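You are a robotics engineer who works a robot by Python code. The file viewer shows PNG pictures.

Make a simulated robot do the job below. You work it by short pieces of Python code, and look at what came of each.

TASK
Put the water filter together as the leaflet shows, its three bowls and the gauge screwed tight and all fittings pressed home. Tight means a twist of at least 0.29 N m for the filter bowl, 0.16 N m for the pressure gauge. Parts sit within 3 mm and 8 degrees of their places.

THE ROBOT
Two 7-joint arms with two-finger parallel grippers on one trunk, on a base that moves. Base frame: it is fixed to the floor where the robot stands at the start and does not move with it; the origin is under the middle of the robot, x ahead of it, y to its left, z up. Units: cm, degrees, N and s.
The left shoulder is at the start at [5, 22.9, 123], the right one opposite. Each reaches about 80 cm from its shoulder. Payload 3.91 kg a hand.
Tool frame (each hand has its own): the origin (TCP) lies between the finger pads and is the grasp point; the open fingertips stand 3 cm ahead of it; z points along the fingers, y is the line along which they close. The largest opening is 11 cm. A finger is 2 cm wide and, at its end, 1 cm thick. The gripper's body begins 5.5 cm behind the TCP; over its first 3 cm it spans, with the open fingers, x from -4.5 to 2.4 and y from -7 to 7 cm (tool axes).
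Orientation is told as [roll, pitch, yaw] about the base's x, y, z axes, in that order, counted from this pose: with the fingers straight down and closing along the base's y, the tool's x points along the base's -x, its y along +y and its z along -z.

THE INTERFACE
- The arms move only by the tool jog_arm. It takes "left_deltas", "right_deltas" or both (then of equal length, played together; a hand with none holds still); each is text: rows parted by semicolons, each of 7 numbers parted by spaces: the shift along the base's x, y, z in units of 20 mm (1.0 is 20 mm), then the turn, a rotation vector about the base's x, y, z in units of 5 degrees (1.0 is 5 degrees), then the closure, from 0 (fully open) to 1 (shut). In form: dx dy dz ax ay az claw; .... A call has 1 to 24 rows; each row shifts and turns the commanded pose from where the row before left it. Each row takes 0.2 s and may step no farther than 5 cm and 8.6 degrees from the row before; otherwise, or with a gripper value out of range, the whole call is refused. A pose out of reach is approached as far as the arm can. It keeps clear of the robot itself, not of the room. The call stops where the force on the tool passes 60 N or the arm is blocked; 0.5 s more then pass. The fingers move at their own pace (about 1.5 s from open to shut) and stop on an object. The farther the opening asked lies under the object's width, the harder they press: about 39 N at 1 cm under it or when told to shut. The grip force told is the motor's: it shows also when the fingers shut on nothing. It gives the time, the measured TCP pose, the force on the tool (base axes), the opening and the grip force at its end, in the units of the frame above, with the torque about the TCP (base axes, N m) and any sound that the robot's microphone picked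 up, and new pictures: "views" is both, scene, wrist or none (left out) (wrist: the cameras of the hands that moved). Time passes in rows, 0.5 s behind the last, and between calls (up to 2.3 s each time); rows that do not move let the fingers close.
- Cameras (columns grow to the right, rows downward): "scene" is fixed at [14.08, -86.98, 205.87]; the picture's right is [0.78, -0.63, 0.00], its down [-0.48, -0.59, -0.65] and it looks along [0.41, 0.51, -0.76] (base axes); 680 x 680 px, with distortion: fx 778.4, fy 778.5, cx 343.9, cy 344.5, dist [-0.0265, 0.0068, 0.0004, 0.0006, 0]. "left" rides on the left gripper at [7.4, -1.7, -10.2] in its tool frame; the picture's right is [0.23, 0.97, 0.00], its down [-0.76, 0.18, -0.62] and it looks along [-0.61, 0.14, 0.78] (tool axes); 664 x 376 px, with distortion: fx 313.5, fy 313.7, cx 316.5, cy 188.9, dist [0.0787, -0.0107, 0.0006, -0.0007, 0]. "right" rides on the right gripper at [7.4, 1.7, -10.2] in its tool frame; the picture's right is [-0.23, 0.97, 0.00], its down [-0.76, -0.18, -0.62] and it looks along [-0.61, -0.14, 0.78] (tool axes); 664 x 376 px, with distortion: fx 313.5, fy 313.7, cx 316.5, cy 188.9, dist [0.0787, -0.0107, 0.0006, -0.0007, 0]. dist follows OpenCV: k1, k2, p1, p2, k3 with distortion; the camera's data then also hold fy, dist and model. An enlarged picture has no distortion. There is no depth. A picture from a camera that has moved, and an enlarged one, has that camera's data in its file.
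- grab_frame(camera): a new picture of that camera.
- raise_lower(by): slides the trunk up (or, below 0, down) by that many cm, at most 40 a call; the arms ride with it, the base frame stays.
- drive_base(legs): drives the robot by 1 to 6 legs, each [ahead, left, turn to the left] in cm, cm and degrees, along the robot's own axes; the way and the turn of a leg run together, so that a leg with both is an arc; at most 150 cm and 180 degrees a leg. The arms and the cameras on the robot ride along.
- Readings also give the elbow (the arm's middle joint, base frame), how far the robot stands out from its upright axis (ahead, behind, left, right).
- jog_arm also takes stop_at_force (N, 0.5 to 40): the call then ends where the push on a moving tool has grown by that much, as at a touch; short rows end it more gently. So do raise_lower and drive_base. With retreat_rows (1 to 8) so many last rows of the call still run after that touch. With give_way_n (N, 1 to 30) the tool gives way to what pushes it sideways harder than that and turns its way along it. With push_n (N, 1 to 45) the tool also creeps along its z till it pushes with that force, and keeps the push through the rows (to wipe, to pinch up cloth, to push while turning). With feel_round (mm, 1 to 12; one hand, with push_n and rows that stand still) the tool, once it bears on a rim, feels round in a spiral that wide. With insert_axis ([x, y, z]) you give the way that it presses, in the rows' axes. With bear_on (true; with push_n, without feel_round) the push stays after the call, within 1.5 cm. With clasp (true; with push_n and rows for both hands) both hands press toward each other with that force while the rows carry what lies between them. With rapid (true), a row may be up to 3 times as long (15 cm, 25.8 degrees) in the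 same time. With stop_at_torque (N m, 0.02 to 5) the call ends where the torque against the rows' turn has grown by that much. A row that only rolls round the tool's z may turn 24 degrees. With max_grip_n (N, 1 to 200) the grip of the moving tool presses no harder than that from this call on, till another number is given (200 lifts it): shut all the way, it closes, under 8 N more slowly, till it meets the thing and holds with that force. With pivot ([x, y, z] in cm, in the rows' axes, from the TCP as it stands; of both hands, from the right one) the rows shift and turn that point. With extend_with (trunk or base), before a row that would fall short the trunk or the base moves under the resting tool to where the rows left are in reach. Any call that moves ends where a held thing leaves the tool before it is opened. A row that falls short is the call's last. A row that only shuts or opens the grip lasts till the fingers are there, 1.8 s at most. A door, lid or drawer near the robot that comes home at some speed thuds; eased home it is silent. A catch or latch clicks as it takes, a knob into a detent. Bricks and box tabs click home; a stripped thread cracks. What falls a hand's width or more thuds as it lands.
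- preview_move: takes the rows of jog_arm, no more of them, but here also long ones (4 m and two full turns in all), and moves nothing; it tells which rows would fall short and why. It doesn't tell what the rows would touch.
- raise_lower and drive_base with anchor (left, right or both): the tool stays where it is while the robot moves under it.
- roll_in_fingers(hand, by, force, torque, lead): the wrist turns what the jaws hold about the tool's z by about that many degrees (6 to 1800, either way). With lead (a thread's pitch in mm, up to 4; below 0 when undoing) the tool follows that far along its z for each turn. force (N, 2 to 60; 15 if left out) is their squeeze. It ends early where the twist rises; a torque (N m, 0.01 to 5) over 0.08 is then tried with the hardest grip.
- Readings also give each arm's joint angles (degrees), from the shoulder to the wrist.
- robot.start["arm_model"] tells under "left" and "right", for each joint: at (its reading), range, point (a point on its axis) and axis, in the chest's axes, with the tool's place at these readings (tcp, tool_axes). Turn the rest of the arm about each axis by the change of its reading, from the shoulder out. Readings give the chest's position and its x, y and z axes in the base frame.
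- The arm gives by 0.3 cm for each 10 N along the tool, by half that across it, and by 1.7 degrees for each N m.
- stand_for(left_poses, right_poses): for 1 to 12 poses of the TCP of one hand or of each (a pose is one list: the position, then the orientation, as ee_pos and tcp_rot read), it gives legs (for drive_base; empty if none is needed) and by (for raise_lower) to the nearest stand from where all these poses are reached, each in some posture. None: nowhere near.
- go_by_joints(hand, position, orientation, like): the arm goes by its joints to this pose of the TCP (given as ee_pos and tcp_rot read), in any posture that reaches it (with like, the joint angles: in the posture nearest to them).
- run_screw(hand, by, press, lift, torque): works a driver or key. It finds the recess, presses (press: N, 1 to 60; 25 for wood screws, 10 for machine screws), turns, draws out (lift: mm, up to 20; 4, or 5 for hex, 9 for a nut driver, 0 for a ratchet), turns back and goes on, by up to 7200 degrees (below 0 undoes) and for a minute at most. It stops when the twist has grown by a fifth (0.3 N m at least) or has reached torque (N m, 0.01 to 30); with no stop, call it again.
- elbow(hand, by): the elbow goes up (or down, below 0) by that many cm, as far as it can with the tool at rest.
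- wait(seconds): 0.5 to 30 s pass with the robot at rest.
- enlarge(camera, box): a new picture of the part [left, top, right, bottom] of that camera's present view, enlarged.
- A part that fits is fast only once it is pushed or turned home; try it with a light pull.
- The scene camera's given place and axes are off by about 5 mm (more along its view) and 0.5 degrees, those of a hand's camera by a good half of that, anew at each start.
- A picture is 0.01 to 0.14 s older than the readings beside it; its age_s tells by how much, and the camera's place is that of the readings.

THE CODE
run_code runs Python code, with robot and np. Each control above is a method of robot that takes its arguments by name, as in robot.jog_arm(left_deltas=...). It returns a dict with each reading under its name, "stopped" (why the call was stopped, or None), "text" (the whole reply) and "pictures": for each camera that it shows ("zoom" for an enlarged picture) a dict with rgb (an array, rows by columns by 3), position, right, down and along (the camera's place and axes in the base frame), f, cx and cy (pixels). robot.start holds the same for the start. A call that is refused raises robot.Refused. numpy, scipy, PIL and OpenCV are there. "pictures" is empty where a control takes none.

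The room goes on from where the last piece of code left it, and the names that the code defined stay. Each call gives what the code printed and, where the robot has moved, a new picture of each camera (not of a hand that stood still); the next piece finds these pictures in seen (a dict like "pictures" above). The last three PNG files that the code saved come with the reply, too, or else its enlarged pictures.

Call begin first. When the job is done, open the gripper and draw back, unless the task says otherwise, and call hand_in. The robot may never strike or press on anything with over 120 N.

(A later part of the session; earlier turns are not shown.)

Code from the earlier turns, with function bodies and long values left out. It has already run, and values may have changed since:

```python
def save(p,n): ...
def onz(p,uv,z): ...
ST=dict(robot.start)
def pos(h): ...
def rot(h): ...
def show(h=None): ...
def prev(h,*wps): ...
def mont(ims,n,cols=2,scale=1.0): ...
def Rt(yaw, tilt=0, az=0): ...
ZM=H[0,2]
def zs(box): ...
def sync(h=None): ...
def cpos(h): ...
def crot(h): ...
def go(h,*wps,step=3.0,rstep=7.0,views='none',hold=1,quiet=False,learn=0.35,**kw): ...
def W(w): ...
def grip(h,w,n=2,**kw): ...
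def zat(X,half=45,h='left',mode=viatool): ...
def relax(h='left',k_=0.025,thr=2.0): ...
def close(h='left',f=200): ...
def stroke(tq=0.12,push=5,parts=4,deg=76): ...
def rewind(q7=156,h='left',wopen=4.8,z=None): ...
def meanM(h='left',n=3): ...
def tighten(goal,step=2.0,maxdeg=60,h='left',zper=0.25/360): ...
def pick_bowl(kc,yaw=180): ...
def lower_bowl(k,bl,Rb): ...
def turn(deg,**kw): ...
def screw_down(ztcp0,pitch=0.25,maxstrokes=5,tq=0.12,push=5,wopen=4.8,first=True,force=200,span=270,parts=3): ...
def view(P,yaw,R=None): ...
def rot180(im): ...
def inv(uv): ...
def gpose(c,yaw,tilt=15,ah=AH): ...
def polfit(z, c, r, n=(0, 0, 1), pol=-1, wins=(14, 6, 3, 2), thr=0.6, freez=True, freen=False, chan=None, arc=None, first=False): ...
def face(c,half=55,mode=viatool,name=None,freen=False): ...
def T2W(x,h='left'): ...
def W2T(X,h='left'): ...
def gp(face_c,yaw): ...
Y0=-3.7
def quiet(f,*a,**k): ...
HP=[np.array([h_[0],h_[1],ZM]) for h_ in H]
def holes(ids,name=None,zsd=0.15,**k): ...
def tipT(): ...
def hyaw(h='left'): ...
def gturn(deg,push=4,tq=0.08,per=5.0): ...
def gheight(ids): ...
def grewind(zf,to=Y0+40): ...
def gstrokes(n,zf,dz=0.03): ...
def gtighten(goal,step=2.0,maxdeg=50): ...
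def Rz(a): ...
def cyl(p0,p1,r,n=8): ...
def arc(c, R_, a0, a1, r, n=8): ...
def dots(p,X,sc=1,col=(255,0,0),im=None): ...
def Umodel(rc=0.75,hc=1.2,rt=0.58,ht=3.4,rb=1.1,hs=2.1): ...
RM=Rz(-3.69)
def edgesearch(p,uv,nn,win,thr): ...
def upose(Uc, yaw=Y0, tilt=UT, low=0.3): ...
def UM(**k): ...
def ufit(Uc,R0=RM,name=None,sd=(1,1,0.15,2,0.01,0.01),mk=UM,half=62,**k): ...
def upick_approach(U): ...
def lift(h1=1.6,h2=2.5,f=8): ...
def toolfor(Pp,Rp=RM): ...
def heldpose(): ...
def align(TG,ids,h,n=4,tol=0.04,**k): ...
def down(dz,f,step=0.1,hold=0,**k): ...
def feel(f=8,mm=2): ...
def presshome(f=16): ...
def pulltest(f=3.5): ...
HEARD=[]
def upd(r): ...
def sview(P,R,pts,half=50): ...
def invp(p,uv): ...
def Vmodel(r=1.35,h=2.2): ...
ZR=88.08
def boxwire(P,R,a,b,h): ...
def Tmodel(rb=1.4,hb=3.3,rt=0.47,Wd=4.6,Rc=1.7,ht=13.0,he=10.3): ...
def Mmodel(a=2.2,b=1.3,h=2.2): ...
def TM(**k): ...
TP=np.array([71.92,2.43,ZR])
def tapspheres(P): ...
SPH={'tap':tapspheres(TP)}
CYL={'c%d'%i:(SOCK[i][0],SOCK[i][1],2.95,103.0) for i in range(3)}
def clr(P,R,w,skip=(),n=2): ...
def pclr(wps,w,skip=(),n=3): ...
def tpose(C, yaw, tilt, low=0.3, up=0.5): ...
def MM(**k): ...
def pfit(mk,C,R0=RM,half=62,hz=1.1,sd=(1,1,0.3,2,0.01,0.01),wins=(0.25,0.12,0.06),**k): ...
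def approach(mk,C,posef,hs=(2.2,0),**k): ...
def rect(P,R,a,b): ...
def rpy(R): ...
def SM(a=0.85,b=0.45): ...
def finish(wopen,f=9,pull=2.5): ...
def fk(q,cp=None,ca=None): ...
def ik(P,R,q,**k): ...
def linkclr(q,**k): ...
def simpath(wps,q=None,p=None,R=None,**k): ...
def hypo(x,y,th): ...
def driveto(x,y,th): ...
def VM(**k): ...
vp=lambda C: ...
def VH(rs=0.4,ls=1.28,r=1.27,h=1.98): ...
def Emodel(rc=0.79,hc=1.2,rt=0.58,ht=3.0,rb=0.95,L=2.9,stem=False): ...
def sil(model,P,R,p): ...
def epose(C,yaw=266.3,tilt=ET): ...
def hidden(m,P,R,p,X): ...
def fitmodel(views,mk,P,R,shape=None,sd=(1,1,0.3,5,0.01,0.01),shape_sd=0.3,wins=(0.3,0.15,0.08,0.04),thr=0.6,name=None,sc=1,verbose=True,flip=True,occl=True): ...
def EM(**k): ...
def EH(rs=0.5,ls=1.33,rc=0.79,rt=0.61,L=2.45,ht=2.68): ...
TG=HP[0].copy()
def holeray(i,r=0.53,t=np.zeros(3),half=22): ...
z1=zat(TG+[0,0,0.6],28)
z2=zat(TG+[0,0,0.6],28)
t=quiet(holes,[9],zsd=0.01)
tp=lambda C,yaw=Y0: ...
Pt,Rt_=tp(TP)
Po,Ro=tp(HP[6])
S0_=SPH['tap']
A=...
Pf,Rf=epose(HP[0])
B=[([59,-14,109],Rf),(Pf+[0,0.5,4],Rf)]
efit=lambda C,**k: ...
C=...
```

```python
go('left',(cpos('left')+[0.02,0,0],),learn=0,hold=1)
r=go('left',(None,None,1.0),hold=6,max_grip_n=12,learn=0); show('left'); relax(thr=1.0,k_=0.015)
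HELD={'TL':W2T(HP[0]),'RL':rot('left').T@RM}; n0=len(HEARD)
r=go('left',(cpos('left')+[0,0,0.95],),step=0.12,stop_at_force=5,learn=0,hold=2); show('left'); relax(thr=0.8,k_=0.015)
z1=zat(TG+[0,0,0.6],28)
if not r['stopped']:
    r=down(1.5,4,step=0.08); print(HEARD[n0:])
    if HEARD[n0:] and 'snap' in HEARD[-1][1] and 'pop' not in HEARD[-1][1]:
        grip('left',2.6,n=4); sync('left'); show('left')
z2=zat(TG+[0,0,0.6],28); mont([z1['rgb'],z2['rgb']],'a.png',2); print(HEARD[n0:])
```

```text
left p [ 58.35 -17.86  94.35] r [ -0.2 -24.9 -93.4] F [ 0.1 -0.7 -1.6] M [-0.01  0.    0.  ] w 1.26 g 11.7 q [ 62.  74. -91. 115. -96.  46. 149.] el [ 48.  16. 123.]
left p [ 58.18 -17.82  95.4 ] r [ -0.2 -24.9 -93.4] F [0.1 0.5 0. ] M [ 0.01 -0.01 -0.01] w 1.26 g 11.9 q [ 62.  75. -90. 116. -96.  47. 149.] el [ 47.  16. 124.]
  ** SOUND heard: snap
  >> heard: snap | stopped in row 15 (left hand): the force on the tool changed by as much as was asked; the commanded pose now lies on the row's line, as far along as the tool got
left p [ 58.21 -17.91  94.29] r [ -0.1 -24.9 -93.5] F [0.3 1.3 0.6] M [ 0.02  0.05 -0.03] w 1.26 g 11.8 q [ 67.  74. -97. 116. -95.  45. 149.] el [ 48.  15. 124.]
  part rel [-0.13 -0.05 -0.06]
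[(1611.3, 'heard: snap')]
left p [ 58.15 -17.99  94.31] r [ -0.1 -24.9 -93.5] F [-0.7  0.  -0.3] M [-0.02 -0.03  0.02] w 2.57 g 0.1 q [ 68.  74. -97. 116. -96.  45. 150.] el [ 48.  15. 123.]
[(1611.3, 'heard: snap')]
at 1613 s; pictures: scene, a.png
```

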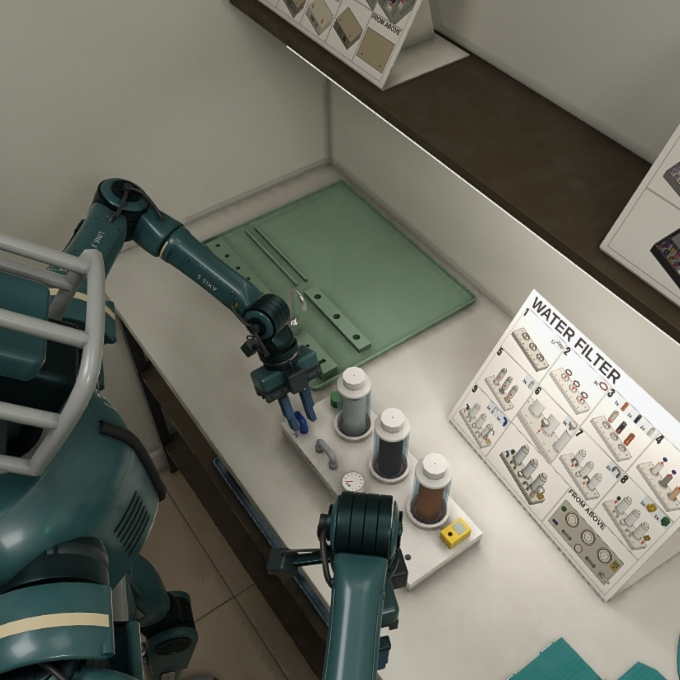

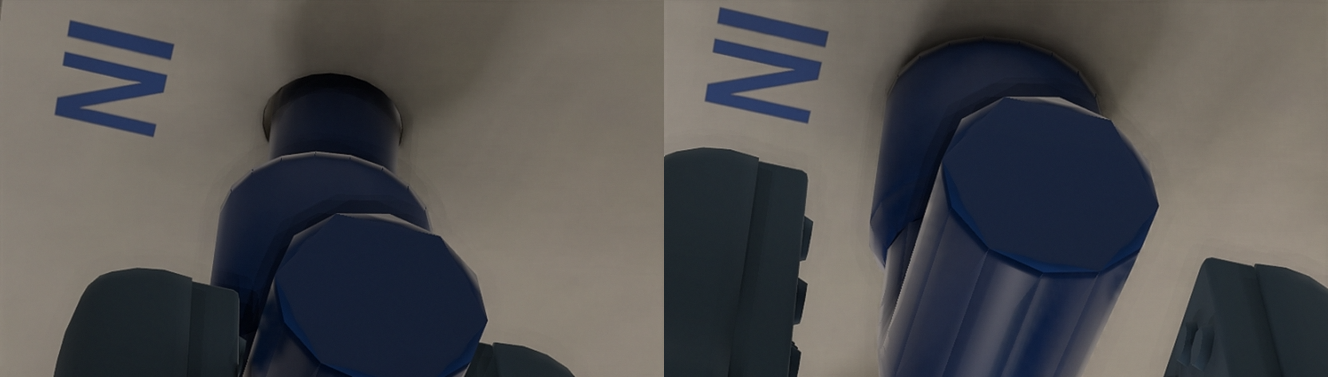

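```python
def softpull(wopen,look,half=28,g=2.5,dz=0.35,hold=10):
    n0=len(HEARD)
    r=go('left',(None,None,1.0),hold=hold,max_grip_n=g,learn=0); r=go('left',(None,),hold=3,learn=0); show('left')
    z1=zs(look); log=[]
    for i in range(int(round(dz/0.07))):
        r=go('left',(cpos('left')+[0,0,0.07],),learn=0,hold=2); log.append(ST['left_mean force'])
        if log[-1][2]<-2.0: break
    z2=zs(look); print(log); show('left')
    grip('left',wopen,n=4); sync('left'); print('sounds',HEARD[n0:]); mont([z1,z2],'a.png',2)
softpull(2.6,[292,412,316,436])
```

```text
left p [ 58.12 -17.98  94.31] r [ -0.1 -24.9 -93.5] F [-1.1  0.5 -0.8] M [ 0.02 -0.01  0.02] w 1.28 g 1.9 q [ 67.  74. -97. 116. -95.  45. 150.] el [ 48.  15. 123.]
  ** SOUND heard: pop
  >> heard: pop
[[-0.13, -0.98, -1.25], [0.37, -1.2, -1.04], [0.19, 0.01, -0.32], [0.11, 0.16, 0.06], [0.03, -0.15, 0.1]]
left p [ 58.21 -17.93  94.82] r [ -0.1 -24.9 -93.5] F [ 0.4  0.  -0.6] M [ 0.04 -0.04  0.03] w 1.28 g 1.6 q [ 68.  75. -97. 116. -95.  45. 149.] el [ 48.  15. 124.]
sounds [(1620.1, 'heard: pop')]
at 1623 s; pictures: scene, left, a.png
```

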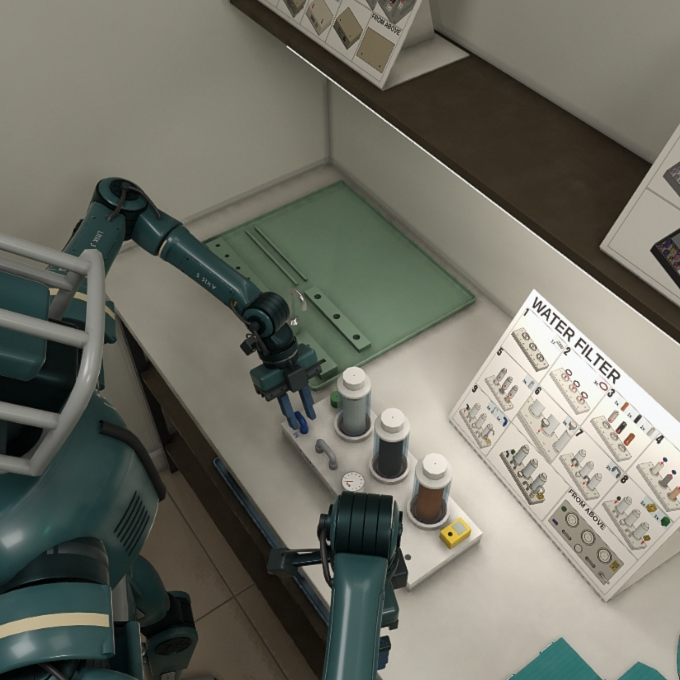

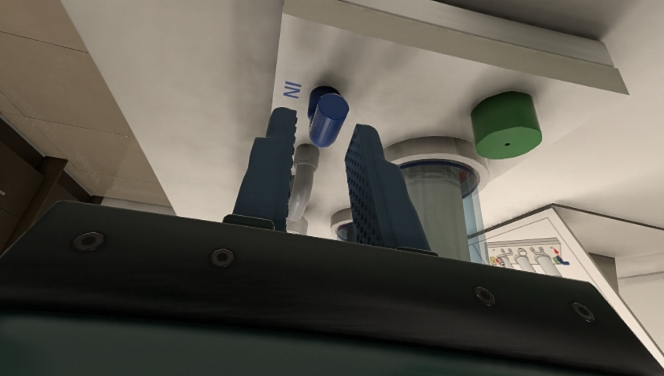

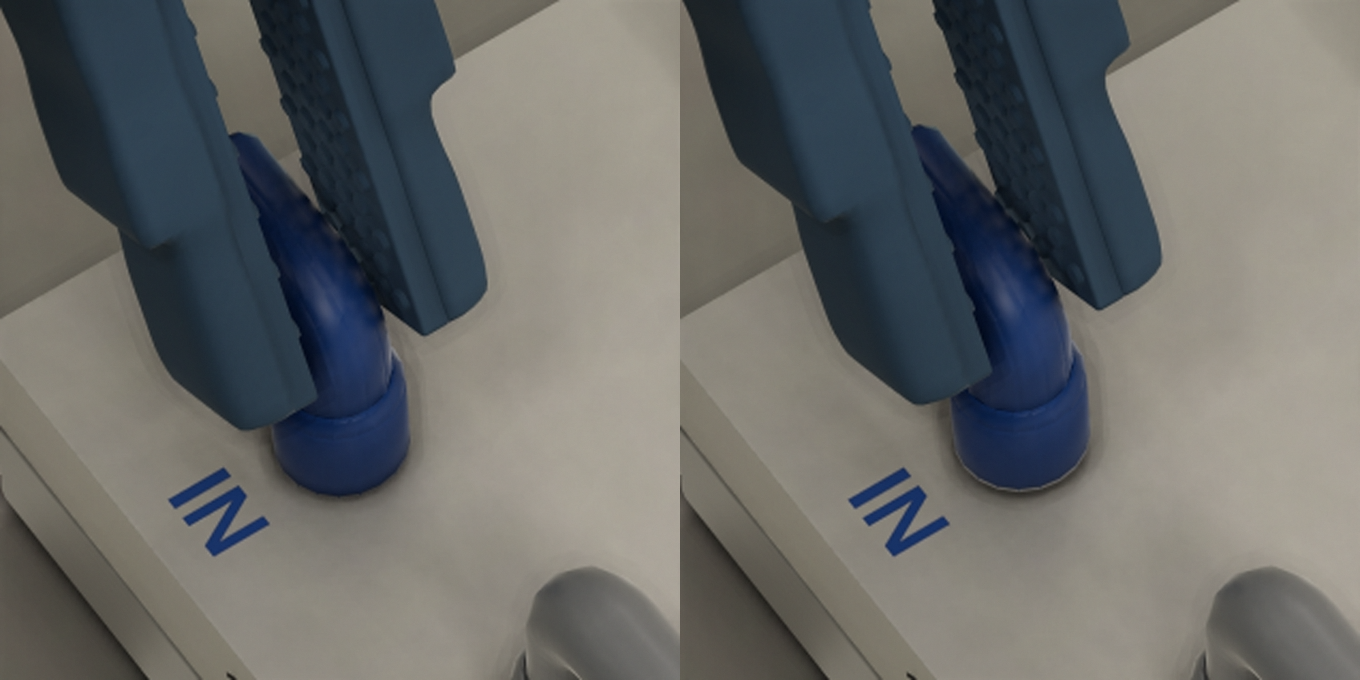

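```python
r=go('left',(cpos('left')+[0,0,-0.42],),step=0.15,stop_at_force=3,learn=0,hold=2)
C,Rv=efit(HP[0])
for i in range(3):
    P,R=epose(C*[1,0,1]+HP[0]*[0,1,0]); d=P-pos('left'); print('need',d,W2T(C))
    if abs(d@rot('left')[:,1])<0.045 and np.linalg.norm(d)<0.18: break
    r=go('left',(cpos('left')+d*0.8,),stop_at_force=3,learn=0,hold=2); C,Rv=efit(C)
r=go('left',(None,None,1.0),hold=6,max_grip_n=12,learn=0); show('left'); relax(thr=1.0,k_=0.015)
HELD={'TL':W2T(HP[0]),'RL':rot('left').T@RM}; n0=len(HEARD)
r=go('left',(cpos('left')+[0,0,0.95],),step=0.12,stop_at_force=5,learn=0,hold=2); show('left'); relax(thr=0.8,k_=0.015)
z1=zat(TG+[0,0,0.6],28)
if not r['stopped']:
    r=down(1.6,6,step=0.08); print(HEARD[n0:])
    if HEARD[n0:] and 'snap' in HEARD[-1][1] and 'pop' not in HEARD[-1][1]:
        grip('left',2.8,n=4); sync('left'); show('left')
z2=zat(TG+[0,0,0.6],28); mont([z1['rgb'],z2['rgb']],'a.png',2); print(HEARD[n0:]); save(zs([292,412,316,436]),'b.png')
```

```text
fit [ 58.14 -19.44  89.7 ] rpy [-0.  0. -4.] {} n 59 mad 0.014
need [-0.03 -0.04 -0.11] [ 0.65 -0.01  4.99]
left p [ 58.25 -17.94  94.5 ] r [ -0.1 -24.9 -93.5] F [-0.4 -0.4  0.1] M [ 0.    0.   -0.02] w 1.25 g 11.6 q [ 67.  74. -97. 115. -95.  45. 149.] el [ 48.  15. 124.]
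left p [ 58.18 -17.77  95.3 ] r [ -0.1 -24.9 -93.5] F [ 0.  -0.2 -0.7] M [0.06 0.01 0.  ] w 1.25 g 11.3 q [ 68.  75. -96. 116. -95.  46. 150.] el [ 48.  15. 124.]
  ** SOUND heard: snap
  >> heard: snap | stopped in row 16 (left hand): the force on the tool changed by as much as was asked; the commanded pose now lies on the row's line, as far along as the tool got
left p [ 58.16 -17.87  94.28] r [ -0.2 -24.9 -93.5] F [-2.9  1.3  0. ] M [ 0.   -0.03  0.03] w 1.25 g 11.9 q [ 67.  74. -96. 115. -95.  45. 149.] el [ 48.  15. 123.]
  part rel [-0.1   0.07 -0.22]
[(1633.1, 'heard: snap')]
left p [ 58.33 -17.96  94.42] r [ -0.2 -24.9 -93.5] F [ 0.7 -0.2  0.8] M [ 0.02  0.   -0.01] w 2.82 g 0.1 q [ 67.  74. -96. 115. -95.  45. 149.] el [ 48.  15. 124.]
[(1633.1, 'heard: snap')]
at 1634 s; pictures: scene, left, a.png, b.png
```

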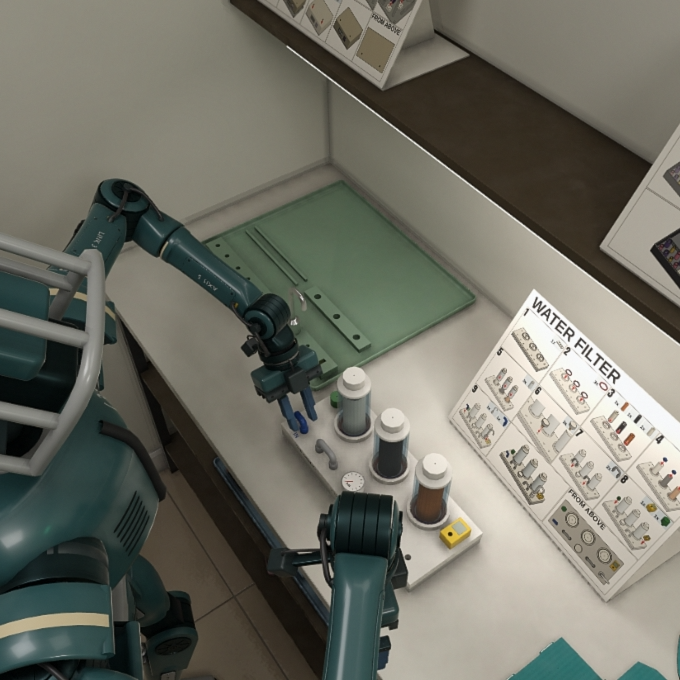

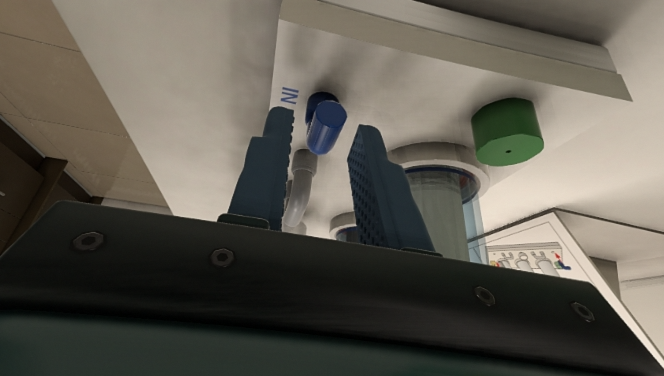

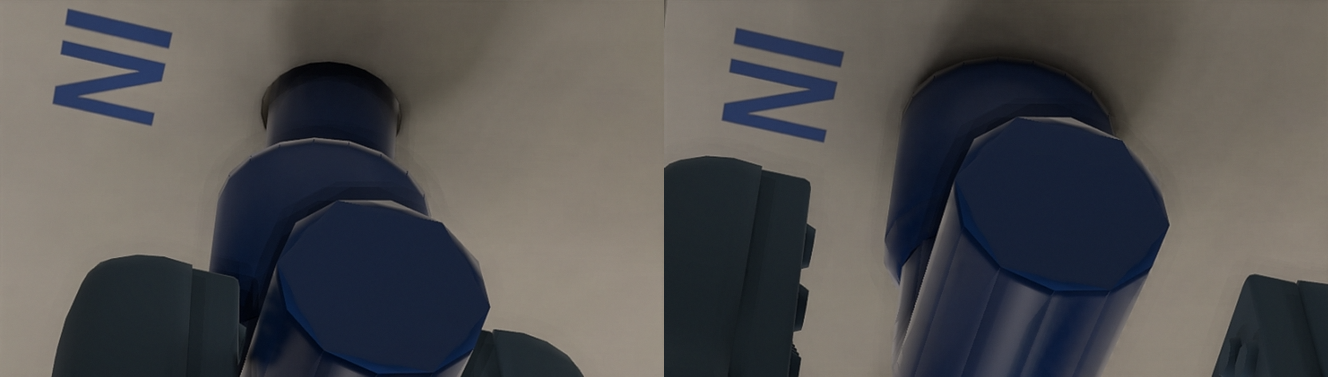

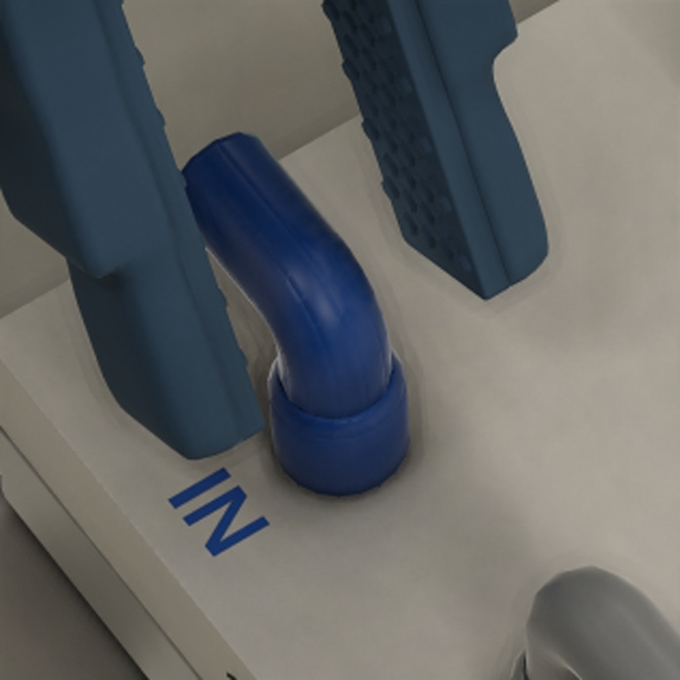

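```python
r=go('left',(cpos('left')+[0,0.5,4],),step=0.8,stop_at_force=3,hold=1,learn=0)
CYL['elbow']=(HP[0][0],HP[0][1]+0.8,1.8,ZM+3.4)
r=go('left',([58,-14,108],None),([62,-10,112],Rt(255,8,255)),step=2)
r=go('left',([63,-8,113],Rt(180,0,0)),([64,-5,113],Rt(100,0,0)),([64,-2,113],Rt(20,0,0)),step=2); show('left'); print(HEARD[-2:])
TT=42
tp=lambda C,yaw=Y0:tpose(C,yaw,TT,low=0.8,up=0.45)
Pt,Rt_=tp(TP); Po,Ro=tp(HP[6]); print(clr(Pt,Rt_,3.7,n=3))
A=[([62.5,3,107],Rt(Y0,15,Y0)),([63,3,100],Rt(Y0,32,Y0)),(Pt-5*Rt_[:,2],Rt_),(Pt,Rt_),(Pt+[0,0,5],Rt_)]
print(prev('left',*A))
q0=np.array(ST['left_joint angles'])
for (x,y,th) in [(12.6,-25.7,-25),(5,-20,-25),(8,-8,-45),(5,-12,-10),(2,-25,0)]:
    print('BASE',x,y,th); K=hypo(x,y,th); q=ik(np.array([60,0,110.]),Rt(10,10,10),q0,**K); simpath(A[2:],q,np.array([60,0,110.]),Rt(10,10,10),**K)
```

```text
left p [ 63.8   -1.84 112.97] r [ 0.  -0.1 19.9] F [ 0.3  0.5 -0.3] M [-0.01 -0.01 -0.01] w 2.82 g 0.0 q [  76.   88.  -68.  112.  -88.   97. -111.] el [ 43.  19. 128.]
[(1620.1, 'heard: pop'), (1633.1, 'heard: snap')]
[(0.5, 'finger', 'tap'), (1.4, 'body', 'tap'), (1.8, 'cam', 'deck')]
every row is in reach
BASE 12.6 -25.7 -25
[67.  3. 95.] q [  60.   96. -100.  119. -165.   38.  -89.] limit margin -1 elbow [ 39.  22. 128.] (12.7, 'wristhub', 'tap')
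[70.  3. 92.] q [  59.   88. -101.  108. -167.   35.  -86.] limit margin -3 elbow [ 42.  20. 125.] (8.2, 'wristhub', 'tap')
[70.  3. 97.] q [  63.   94.  -98.  114. -155.   38.  -98.] limit margin 3 elbow [ 40.  21. 127.] (9.2, 'wristhub', 'tap')
BASE 5 -20 -25
[67.  3. 95.] q [  54.   81.  -84.  107. -152.   44. -100.] limit margin 12 elbow [ 37.  24. 124.] (12.7, 'wristhub', 'tap')
[70.  3. 92.] q [  53.   74.  -85.   95. -153.   39. -101.] limit margin 11 elbow [ 39.  22. 121.] (8.2, 'wristhub', 'tap')
[70.  3. 97.] q [  58.   78.  -83.  101. -145.   44. -108.] limit margin 15 elbow [ 38.  23. 123.] (9.2, 'wristhub', 'tap')
BASE 8 -8 -45
[67.  3. 95.] q [  55.   95.  -96.  125. -165.   57.  -72.] limit margin -1 elbow [ 49.  27. 128.] (12.7, 'wristhub', 'tap')
[70.  3. 92.] q [  53.   89.  -98.  114. -167.   52.  -70.] limit margin -3 elbow [ 51.  25. 126.] (8.2, 'wristhub', 'tap')
[70.  3. 97.] q [  57.   95.  -94.  120. -159.   55.  -79.] limit margin 1 elbow [ 49.  27. 127.] (9.2, 'wristhub', 'tap')
BASE 5 -12 -10
[67.  3. 95.] q [  61.   47.  -82.   94. -151.   57. -110.] limit margin 13 elbow [ 37.  27. 117.] (12.7, 'wristhub', 'tap')
[70.  3. 92.] q [  60.   41.  -83.   81. -151.   50. -113.] limit margin 13 elbow [ 38.  24. 115.] (8.2, 'wristhub', 'tap')
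[70.  3. 97.] q [  64.   44.  -81.   87. -146.   55. -115.] limit margin 15 elbow [ 39.  26. 117.] (9.2, 'wristhub', 'tap')
BASE 2 -25 0
[67.  3. 95.] q [  59.   42.  -73.   75. -137.   45. -139.] limit margin 26 elbow [ 28.  17. 115.] (12.7, 'wristhub', 'tap')
[70.  3. 92.] q [  60.   33.  -74.   58. -133.   37. -146.] limit margin 26 elbow [ 31.  13. 114.] (8.2, 'wristhub', 'tap')
[70.  3. 97.] q [  63.   37.  -73.   65. -132.   44. -146.] limit margin 26 elbow [ 30.  15. 116.] (9.2, 'wristhub', 'tap')
at 1647 s; pictures: scene, left
```

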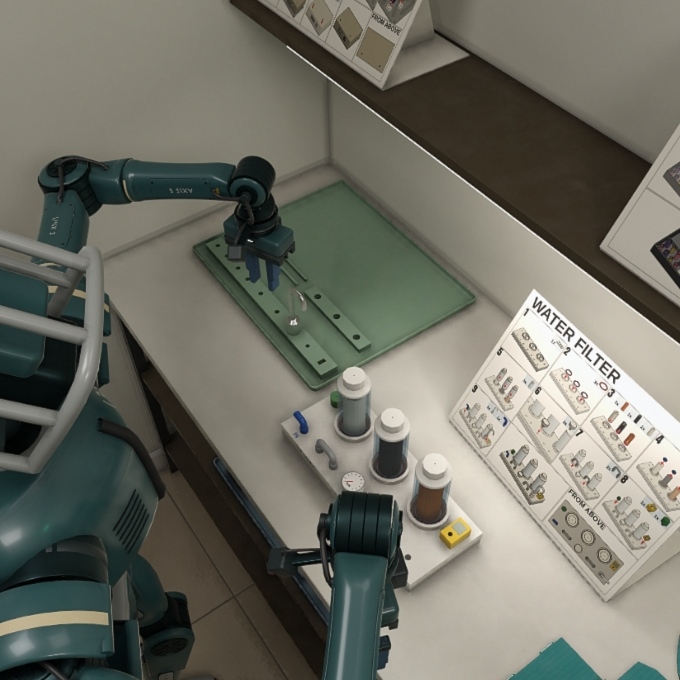

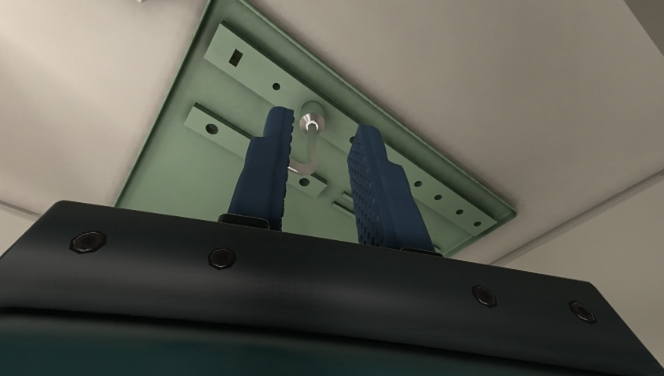

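```python
qp=np.array([58,78,-83,101,-145,44,-108.])
for (x,y,th) in [(5,-28,-45),(2,-30,-40),(0,-28,-45)]:
    print('BASE',x,y,th); K=hypo(x,y,th); p0=np.array([52,-25,100.]); q=ik(p0,Ro,qp,**K); simpath([(Po+[-3,0,9],Ro),(Po+[0,0,4],Ro),(Po,Ro)],q,p0,Ro,**K)
r=driveto(5,-20,-25)
A=[([61,3,108],Rt(Y0,12,Y0),W(3.8)),([62.5,3,100],Rt(Y0,32,Y0)),(Pt-5*Rt_[:,2],Rt_)]
print(prev('left',*A,(Pt,Rt_))); print(pclr(A+[(Pt,Rt_)],3.8,n=4)); simpath(A+[(Pt,Rt_)]);
```

```text
BASE 5 -28 -45
[ 52. -49. 102.] q [  60.   33.  -76.  112. -155.  112.  -74.] limit margin -1 elbow [ 52. -21. 114.] (8.1, 'elbow', 'k0')
[ 55. -49.  97.] q [  57.   35.  -79.  105. -158.  102.  -75.] limit margin 6 elbow [ 52. -20. 113.] (8.0, 'elbow', 'k0')
[ 55. -49.  93.] q [  54.   33.  -81.  100. -161.   97.  -73.] limit margin 3 elbow [ 51. -20. 112.] (7.9, 'elbow', 'c0')
BASE 2 -30 -40
[ 52. -49. 102.] q [  63.   32.  -78.  108. -154.  106.  -78.] limit margin 4 elbow [ 49. -20. 115.] (11.7, 'elbow', 'k0')
[ 55. -49.  97.] q [  59.   33.  -80.  101. -157.   96.  -79.] limit margin 7 elbow [ 48. -19. 114.] (11.6, 'elbow', 'c0')
[ 55. -49.  93.] q [  56.   32.  -83.   96. -161.   91.  -77.] limit margin 3 elbow [ 48. -19. 112.] (11.4, 'elbow', 'c0')
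BASE 0 -28 -45
[ 52. -49. 102.] q [  63.   37.  -77.  107. -152.  104.  -78.] limit margin 6 elbow [ 48. -20. 116.] (12.6, 'elbow', 'k0')
[ 55. -49.  97.] q [  60.   38.  -79.   99. -156.   94.  -79.] limit margin 8 elbow [ 48. -19. 115.] (12.4, 'elbow', 'c0')
[ 55. -49.  93.] q [  57.   36.  -81.   94. -159.   90.  -77.] limit margin 5 elbow [ 47. -19. 113.] (12.1, 'elbow', 'c0')
None (array([  4.76, -19.88, 128.33]), np.float64(-25.13250670871691))
left p [ 56.06   3.95 112.89] r [-0.1 -0.1 19.9] F [0.  0.4 0.8] M [ 0.03  0.   -0.03] w 2.82 g 0.2 q [  75.   88.  -68.  112.  -88.   97. -110.] el [ 35.  25. 128.]
right p [ 29.87 -53.75 119.4 ] r [  0.    0.  -25.2] F [0.5 0.6 0.3] M [ 0.   -0.03  0.01] w 11.0 g 0.0 q [  94.   53.  -74.  120.  -78.  105. -110.] el [  8. -72. 131.]
every row is in reach
[(0.5, 'finger', 'tap', (69, 3, 93))]
[ 61.   3. 108.] q [  71.   85.  -73.  110. -101.   80. -133.] limit margin 22 elbow [ 36.  25. 127.] (22.6, 'wristhub', 'tap')
[ 62.   3. 100.] q [  59.   88.  -83.  116. -133.   53. -113.] limit margin 28 elbow [ 35.  25. 127.] (17.7, 'wristhub', 'tap')
[67.  3. 95.] q [  54.   80.  -86.  105. -154.   43.  -99.] limit margin 10 elbow [ 37.  24. 124.] (12.7, 'wristhub', 'tap')
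[70.  3. 92.] q [  53.   73.  -87.   93. -154.   38. -100.] limit margin 10 elbow [ 39.  21. 122.] (8.2, 'wristhub', 'tap')
at 1649 s; pictures: scene, right, left
```

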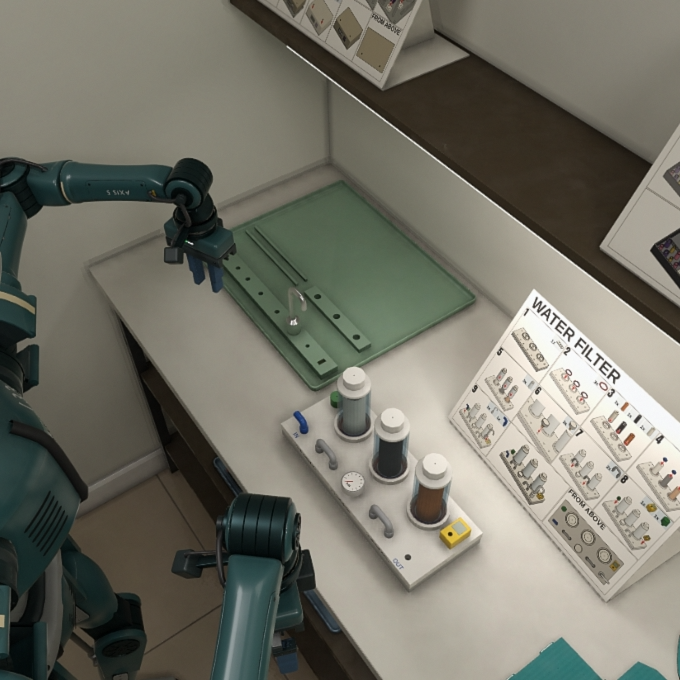

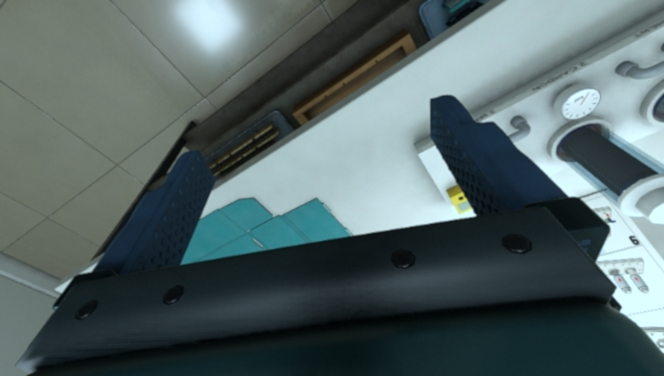

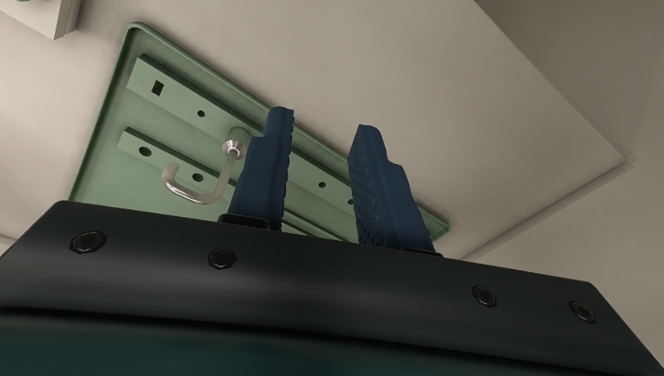

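```python
r=go('left',A[0],step=2); r=go('left',*A[1:],step=1.2,rstep=3,stop_at_force=4,hold=2); go('left',(None,),hold=1); show('left')
def TB(rb=1.39,hb=3.27,rt=0.49,top=7.5):
    return {'tubes':cyl([0,0,0.2],[0,0,hb-0.2],rb,10)+cyl([0,0,hb+1.4],[0,0,top],rt,10),'rims':[([0,0,0],rb,'near'),([0,0,hb],rb,'near')]}
tfit=lambda C,z0=ZR,**k: pfit(TB,[C[0],C[1],z0],half=75,hz=3.0,sd=(0.15,0.3,0.06,0.01,0.01,0.01),**k)
C,Rv=tfit(TP,name='b.png',flip=True)
for back in (2.2,0):
    P,R=tp(C); d=P-back*R[:,2]-pos('left'); print('need',d)
    r=go('left',(cpos('left')+d,),step=0.5,stop_at_force=3,learn=0,hold=2); assert not r['stopped']
    C,Rv=tfit(TP,name='a.png',flip=True,sc=2)
for i in range(3):
    P,R=tp(C); d=P-pos('left'); print('need',d,W2T(C))
    if abs(d@rot('left')[:,1])<0.04 and np.linalg.norm(d)<0.15: break
    r=go('left',(cpos('left')+d*0.9,),stop_at_force=3,learn=0,hold=2); C,Rv=tfit(TP,name='a.png',flip=True,sc=2)
show('left'); save(zs([245,270,325,350]),'c.png')
```

```text
left p [66.97  2.67 95.77] r [ -0.1 -41.8  -3.5] F [-0.5  0.3 -0.6] M [-0.01  0.01 -0.05] w 3.73 g 0.1 q [  52.   81.  -81.  106. -152.   44. -101.] el [ 37.  24. 124.]
fit [71.72  2.5  88.03] rpy [ 0.  -0.  -3.7] {} n 68 mad 0.011
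need [ 1.68  0.03 -2.41]
fit [71.87  2.51 88.11] rpy [ 0.   0.  -3.7] {} n 61 mad 0.017
need [ 1.54 -0.22 -1.33]
fit [71.77  2.43 88.07] rpy [ 0.  -0.  -3.7] {} n 50 mad 0.013
need [-0.04 -0.03 -0.22] [ 1.44 -0.03  3.96]
fit [71.86  2.58 88.12] rpy [-0.   0.  -3.7] {} n 46 mad 0.016
need [ 0.07 -0.01  0.24] [ 1.06 -0.01  3.69]
fit [71.76  2.6  88.01] rpy [ 0.  -0.  -3.7] {} n 49 mad 0.01
need [-0.15 -0.01 -0.11] [ 1.46 -0.02  3.81]
fit [71.81  2.59 88.06] rpy [-0.  -0.  -3.7] {} n 53 mad 0.016
left p [70.09  2.68 91.87] r [ -0.1 -41.8  -3.5] F [-0.6 -0.1  0. ] M [-0.04 -0.02 -0.01] w 3.73 g 0.0 q [  53.   74.  -85.   95. -153.   39. -101.] el [ 39.  22. 121.]
at 1663 s; pictures: scene, left, b.png, a.png, c.png
```

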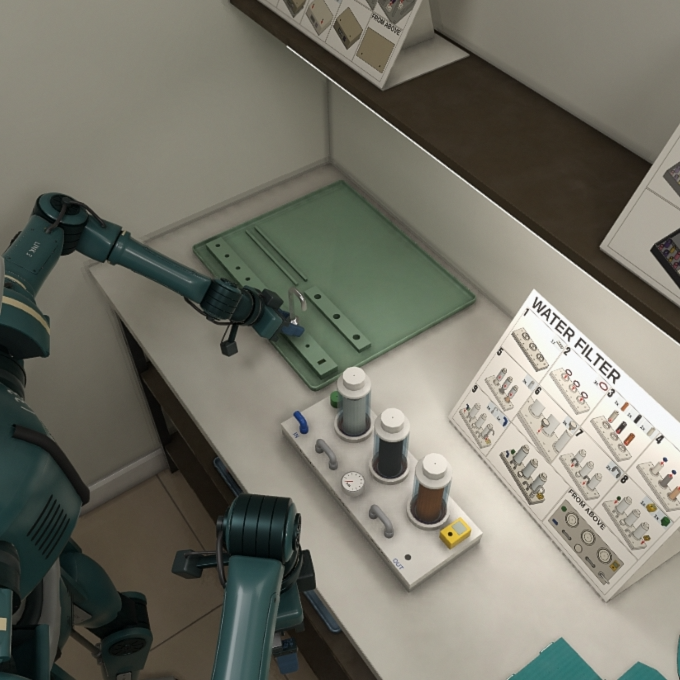

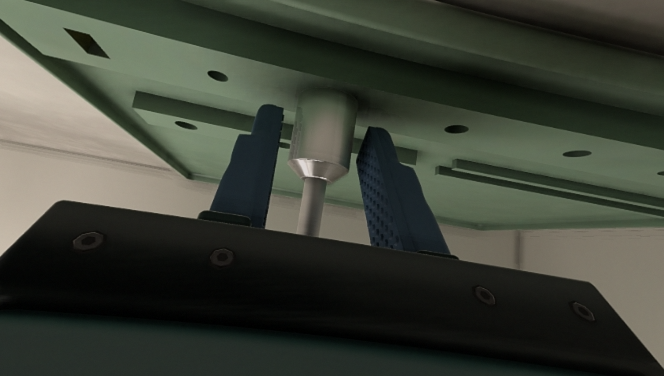

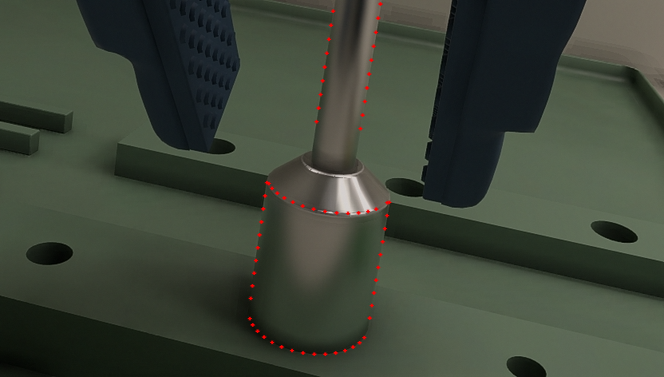

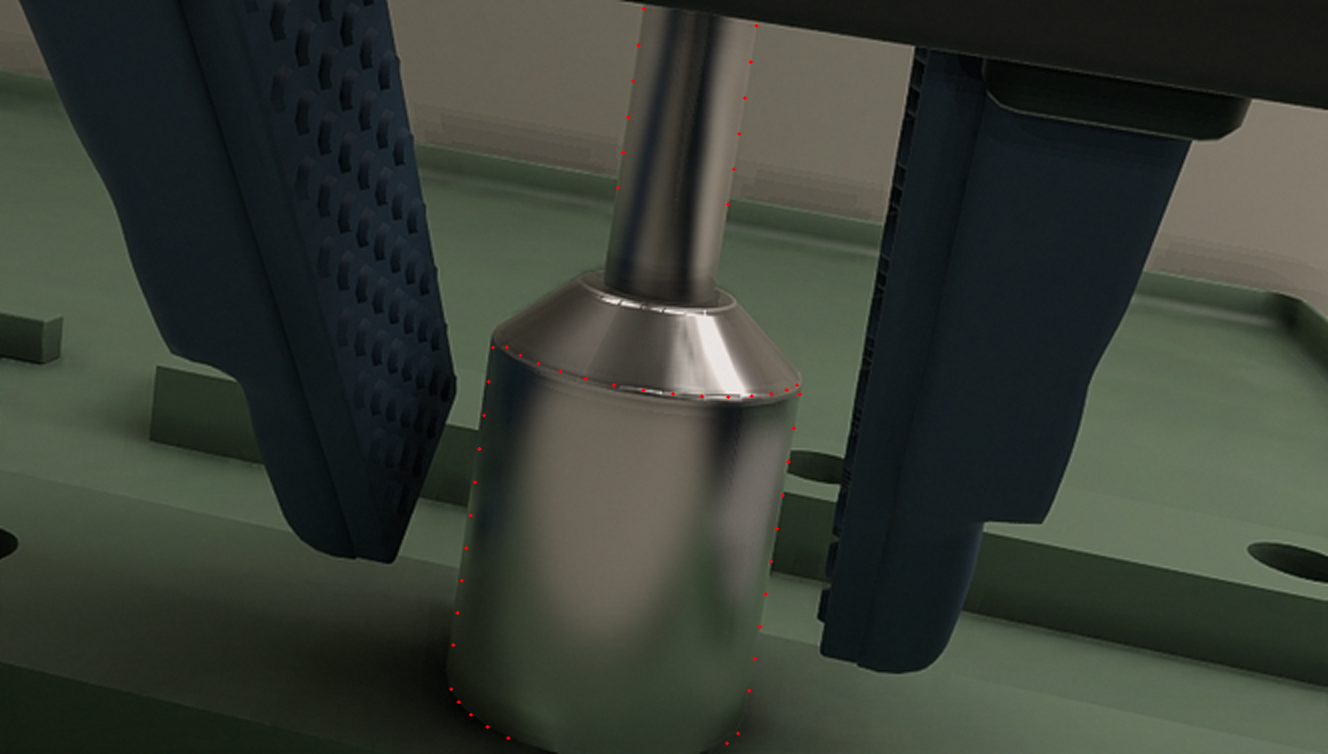

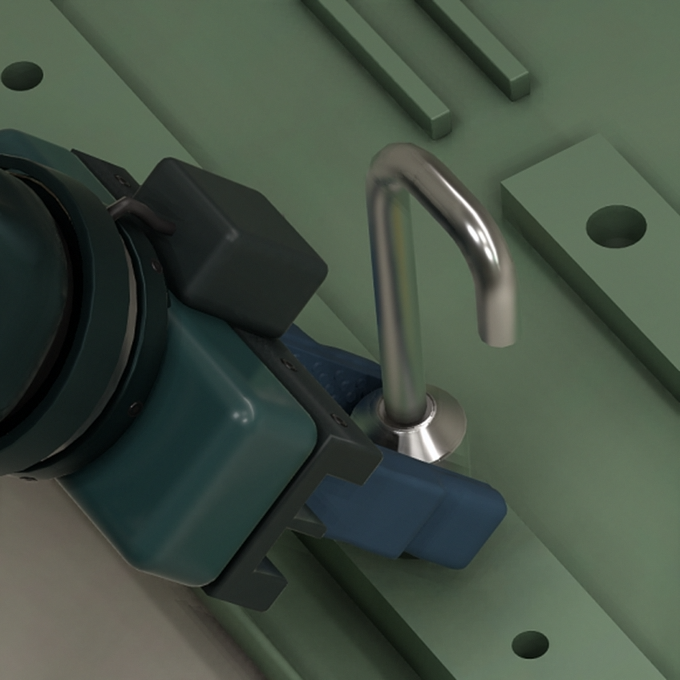

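```python
zb=zs([278,278,318,318])
r=go('left',(None,None,1.0),hold=5,max_grip_n=28,learn=0); relax(thr=1.5,k_=0.015); show('left')
za=zs([278,278,318,318]); TL0=W2T(TP); print('by map',TL0)
fitmodel([zb],TM,TP,RM,sd=(1,1,0.01,5,0.01,0.01),wins=(0.5,0.3,0.15)); fitmodel([za],TM,TP,RM,sd=(1,1,0.01,5,0.01,0.01),wins=(0.5,0.3,0.15))
r=lift(1.7,1.2); assert not r['stopped']
upd(robot.wait(seconds=1)); print(ST['left_mean force'])
def TH(rs=0.5,ls=1.31,rb=1.39,hb=3.27,rt=0.49):
    return {'tubes':cyl([0,0,-ls+0.2],[0,0,-0.5],rs,10)+cyl([0,0,0.1],[0,0,0.7],rb,4)+cyl([0,0,hb+1.4],[0,0,7.3],rt,10),'rims':[([0,0,0],rb,'near'),([0,0,hb],rb,'near'),([0,0,-ls+0.1],rs-0.02,'near')]}
z=zat(T2W(TL0)+[0,0,2.2],85)
C,Rv=fitmodel([z],TH,T2W(TL0),RM,shape=dict(ls=1.31,hb=3.27),shape_sd=0.05,sd=(0.15,0.15,0.15,0.01,1,1),wins=(0.2,0.1,0.05),name='a.png',sc=2); print(W2T(C))
mont([zb,za],'b.png',2)
```

```text
left p [70.09  2.69 91.87] r [  0.  -41.8  -3.5] F [-0.2 -0.2 -0.5] M [ 0.01  0.03 -0.02] w 2.68 g 24.9 q [  53.   74.  -85.   95. -153.   39. -101.] el [ 39.  22. 121.]
by map [ 1.15 -0.15  4.05]
fit [71.82  2.51 88.08] rpy [ 0.   0.  -3.9] {} n 72 mad 0.015
fit [71.82  2.52 88.08] rpy [ 0.  0. -4.] {} n 73 mad 0.014
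left p [70.    2.71 93.5 ] r [  0.  -41.7  -3.5] F [ 0.2  0.5 -1.4] M [0.01 0.03 0.02] w 2.68 g 25.1 q [  54.   76.  -85.   97. -150.   41. -103.] el [ 39.  22. 122.]
left p [69.98  2.44 94.65] r [ -0.1 -41.7  -3.5] F [ 0.1 -0.2 -0.8] M [ 0.    0.02 -0.02] w 2.68 g 25.4 q [  55.   77.  -84.   98. -149.   42. -105.] el [ 39.  22. 123.]
[-0.07, 0.11, -1.1]
fit [71.97  2.48 90.77] rpy [ 1.6  0.4 -3.7] {'ls': 1.33, 'hb': 3.28} n 73 mad 0.009
[1.19 0.02 4.14]
at 1669 s; pictures: scene, left, a.png, b.png
```

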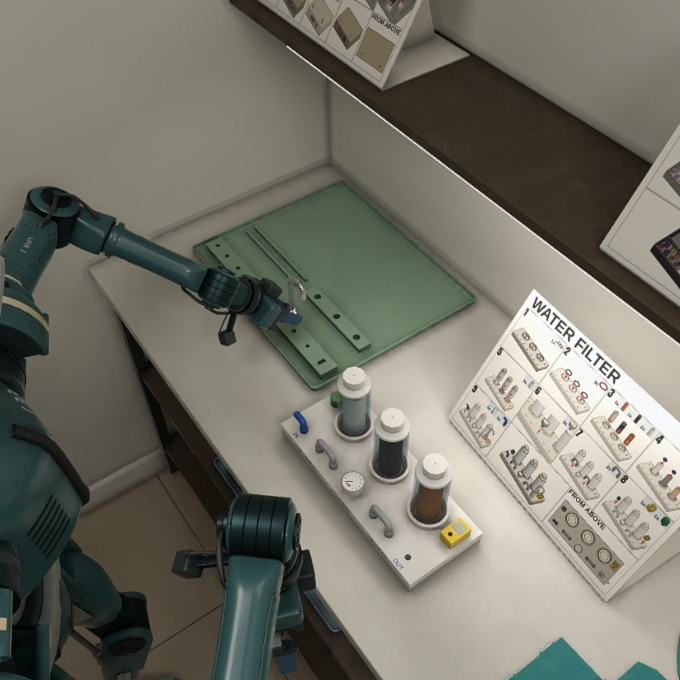

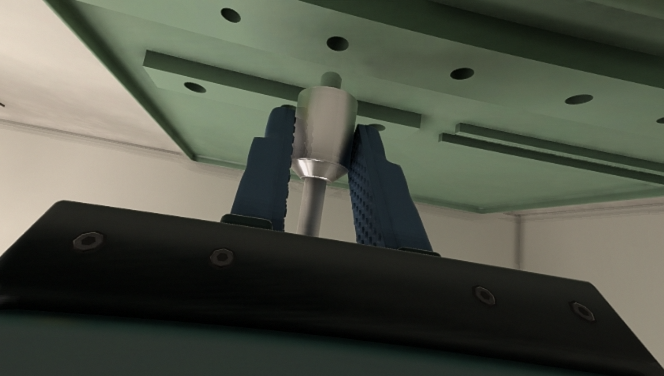

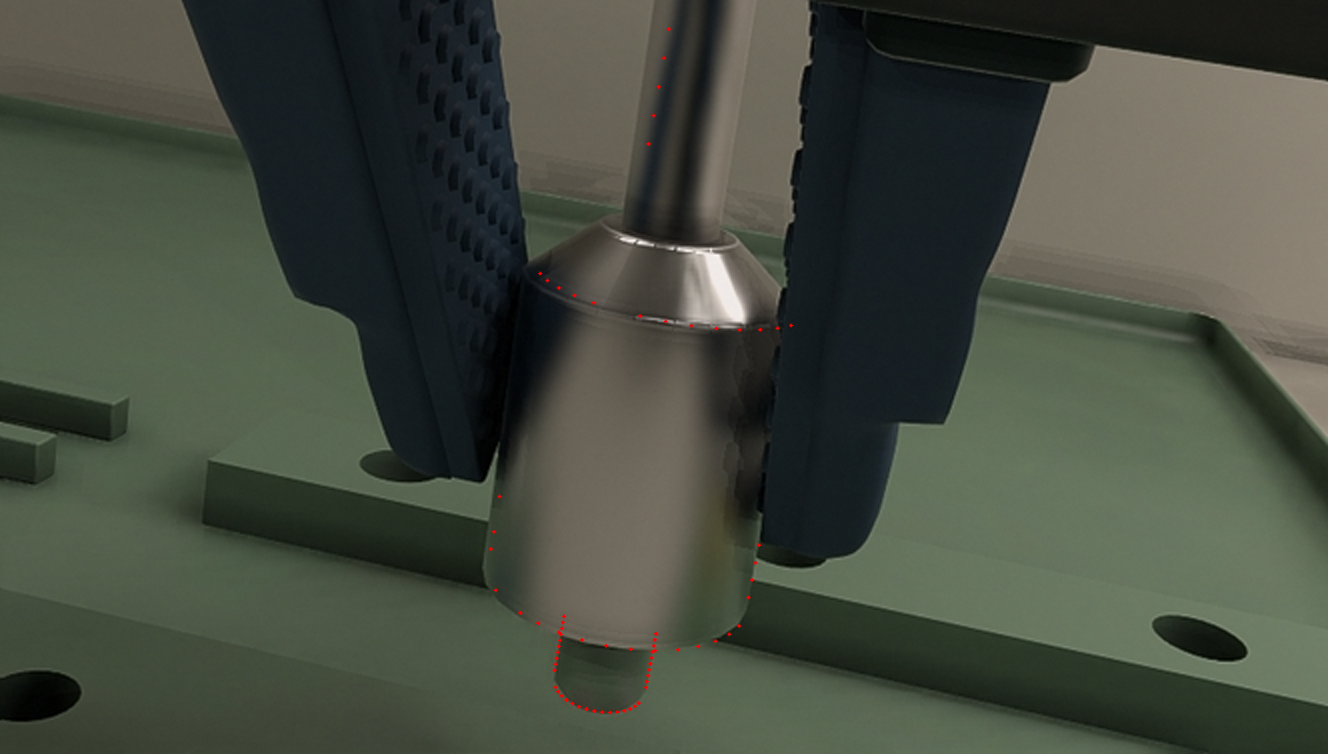

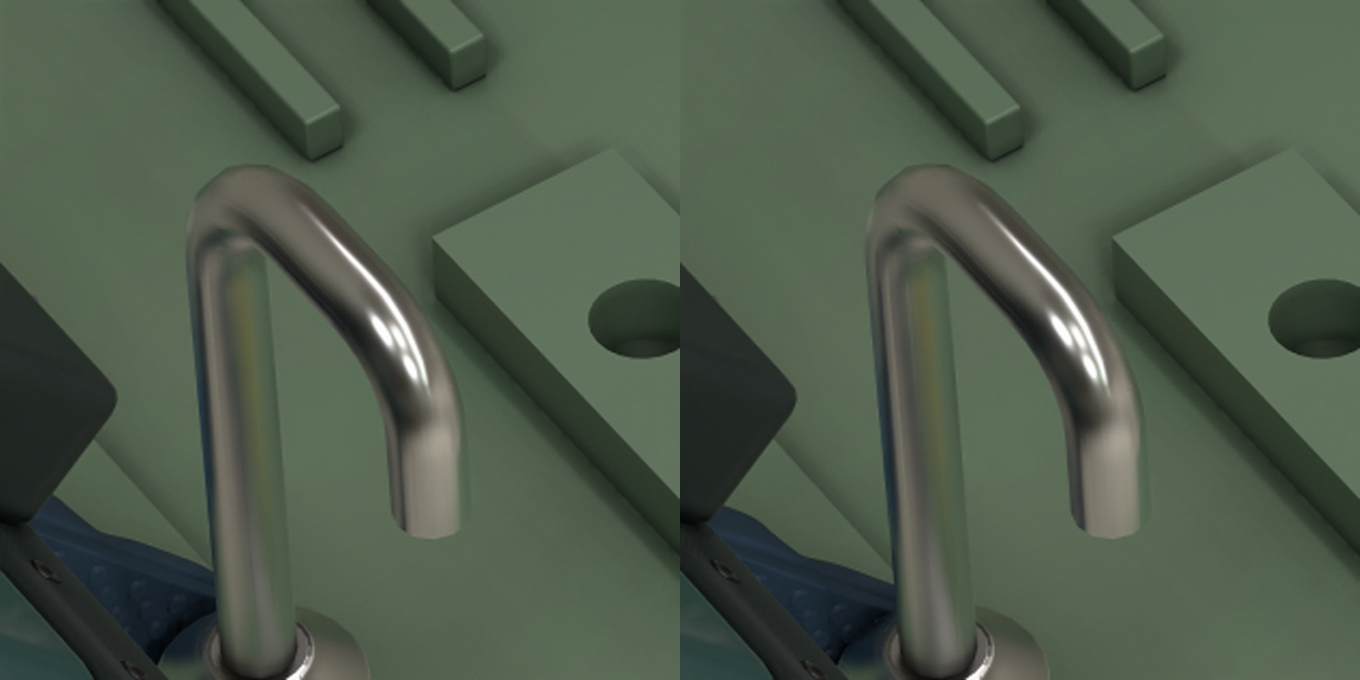

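```python
def TH2(): 
    m=TH(ls=1.33,hb=3.28); m['tubes']=m['tubes'][:14]; return m
C,Rv=fitmodel([z],TH2,T2W([1.2,-0.02,4.04]),RM,sd=(0.12,0.15,0.15,0.01,0.3,0.3),wins=(0.12,0.08,0.05)); print(W2T(C))
HELD={'TL':W2T(C),'RL':rot('left').T@Rz(-3.8)}; del SPH['tap']
TG=HP[6].copy(); Po,Ro=toolfor(TG)
qp=np.array(ST['left_joint angles'])
for (x,y,th) in [(0,-28,-45),(0,-35,-45),(0,-35,-35),(-4,-33,-45),(0,-40,-40),(-4,-38,-50),(2,-42,-35)]:
    K=hypo(x,y,th); p0=np.array([52,-25,100.]); q=ik(p0,Ro,qp,**K); q1=quiet(simpath,[(Po+[-3,0,7],Ro)],q,p0,Ro,**K); q2=quiet(simpath,[(Po,Ro)],q1,Po+[-3,0,7],Ro,**K); print(x,y,th,np.round(q1),np.round(q2),np.round(fk(q2,**K)[2][3]))
p=robot.grab_frame(camera='right')['pictures']['right']
print([np.round(onz(p,u,0)) for u in [(2,258),(55,285),(2,150),(2,5)]]); save(p,'a.png')
```

```text
fit [71.88  2.49 90.82] rpy [ 0.1  0.  -3.7] {} n 71 mad 0.012
[1.23 0.03 4.03]
0 -28 -45 [  61.   36.  -77.  105. -154.  103.  -77.] [  56.   36.  -80.   95. -159.   91.  -77.] [ 47. -19. 113.]
0 -35 -45 [  55.   48.  -74.  118. -155.  103.  -76.] [  50.   48.  -78.  107. -161.   90.  -76.] [ 47. -19. 113.]
0 -35 -35 [  61.   35.  -79.  109. -156.  100.  -81.] [  56.   34.  -82.   98. -161.   88.  -81.] [ 45. -19. 113.]
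-4 -33 -45 [  59.   47.  -76.  110. -153.   96.  -80.] [  54.   46.  -79.   98. -158.   85.  -80.] [ 44. -19. 114.]
0 -40 -40 [  55.   51.  -75.  122. -156.  100.  -79.] [  50.   50.  -79.  111. -162.   88.  -78.] [ 46. -19. 114.]
-4 -38 -50 [  49.   64.  -69.  122. -154.   95.  -78.] [  44.   61.  -72.  110. -160.   83.  -76.] [ 45. -20. 116.]
2 -42 -35 [  55.   47.  -77.  124. -158.  101.  -79.] [  50.   46.  -81.  112. -164.   89.  -79.] [ 46. -19. 113.]
[array([  31., -292.,    0.]), array([  62., -297.,    0.]), array([  -1., -212.,    0.]), array([ -25., -148.,    0.])]
at 1669 s; pictures: a.png
```

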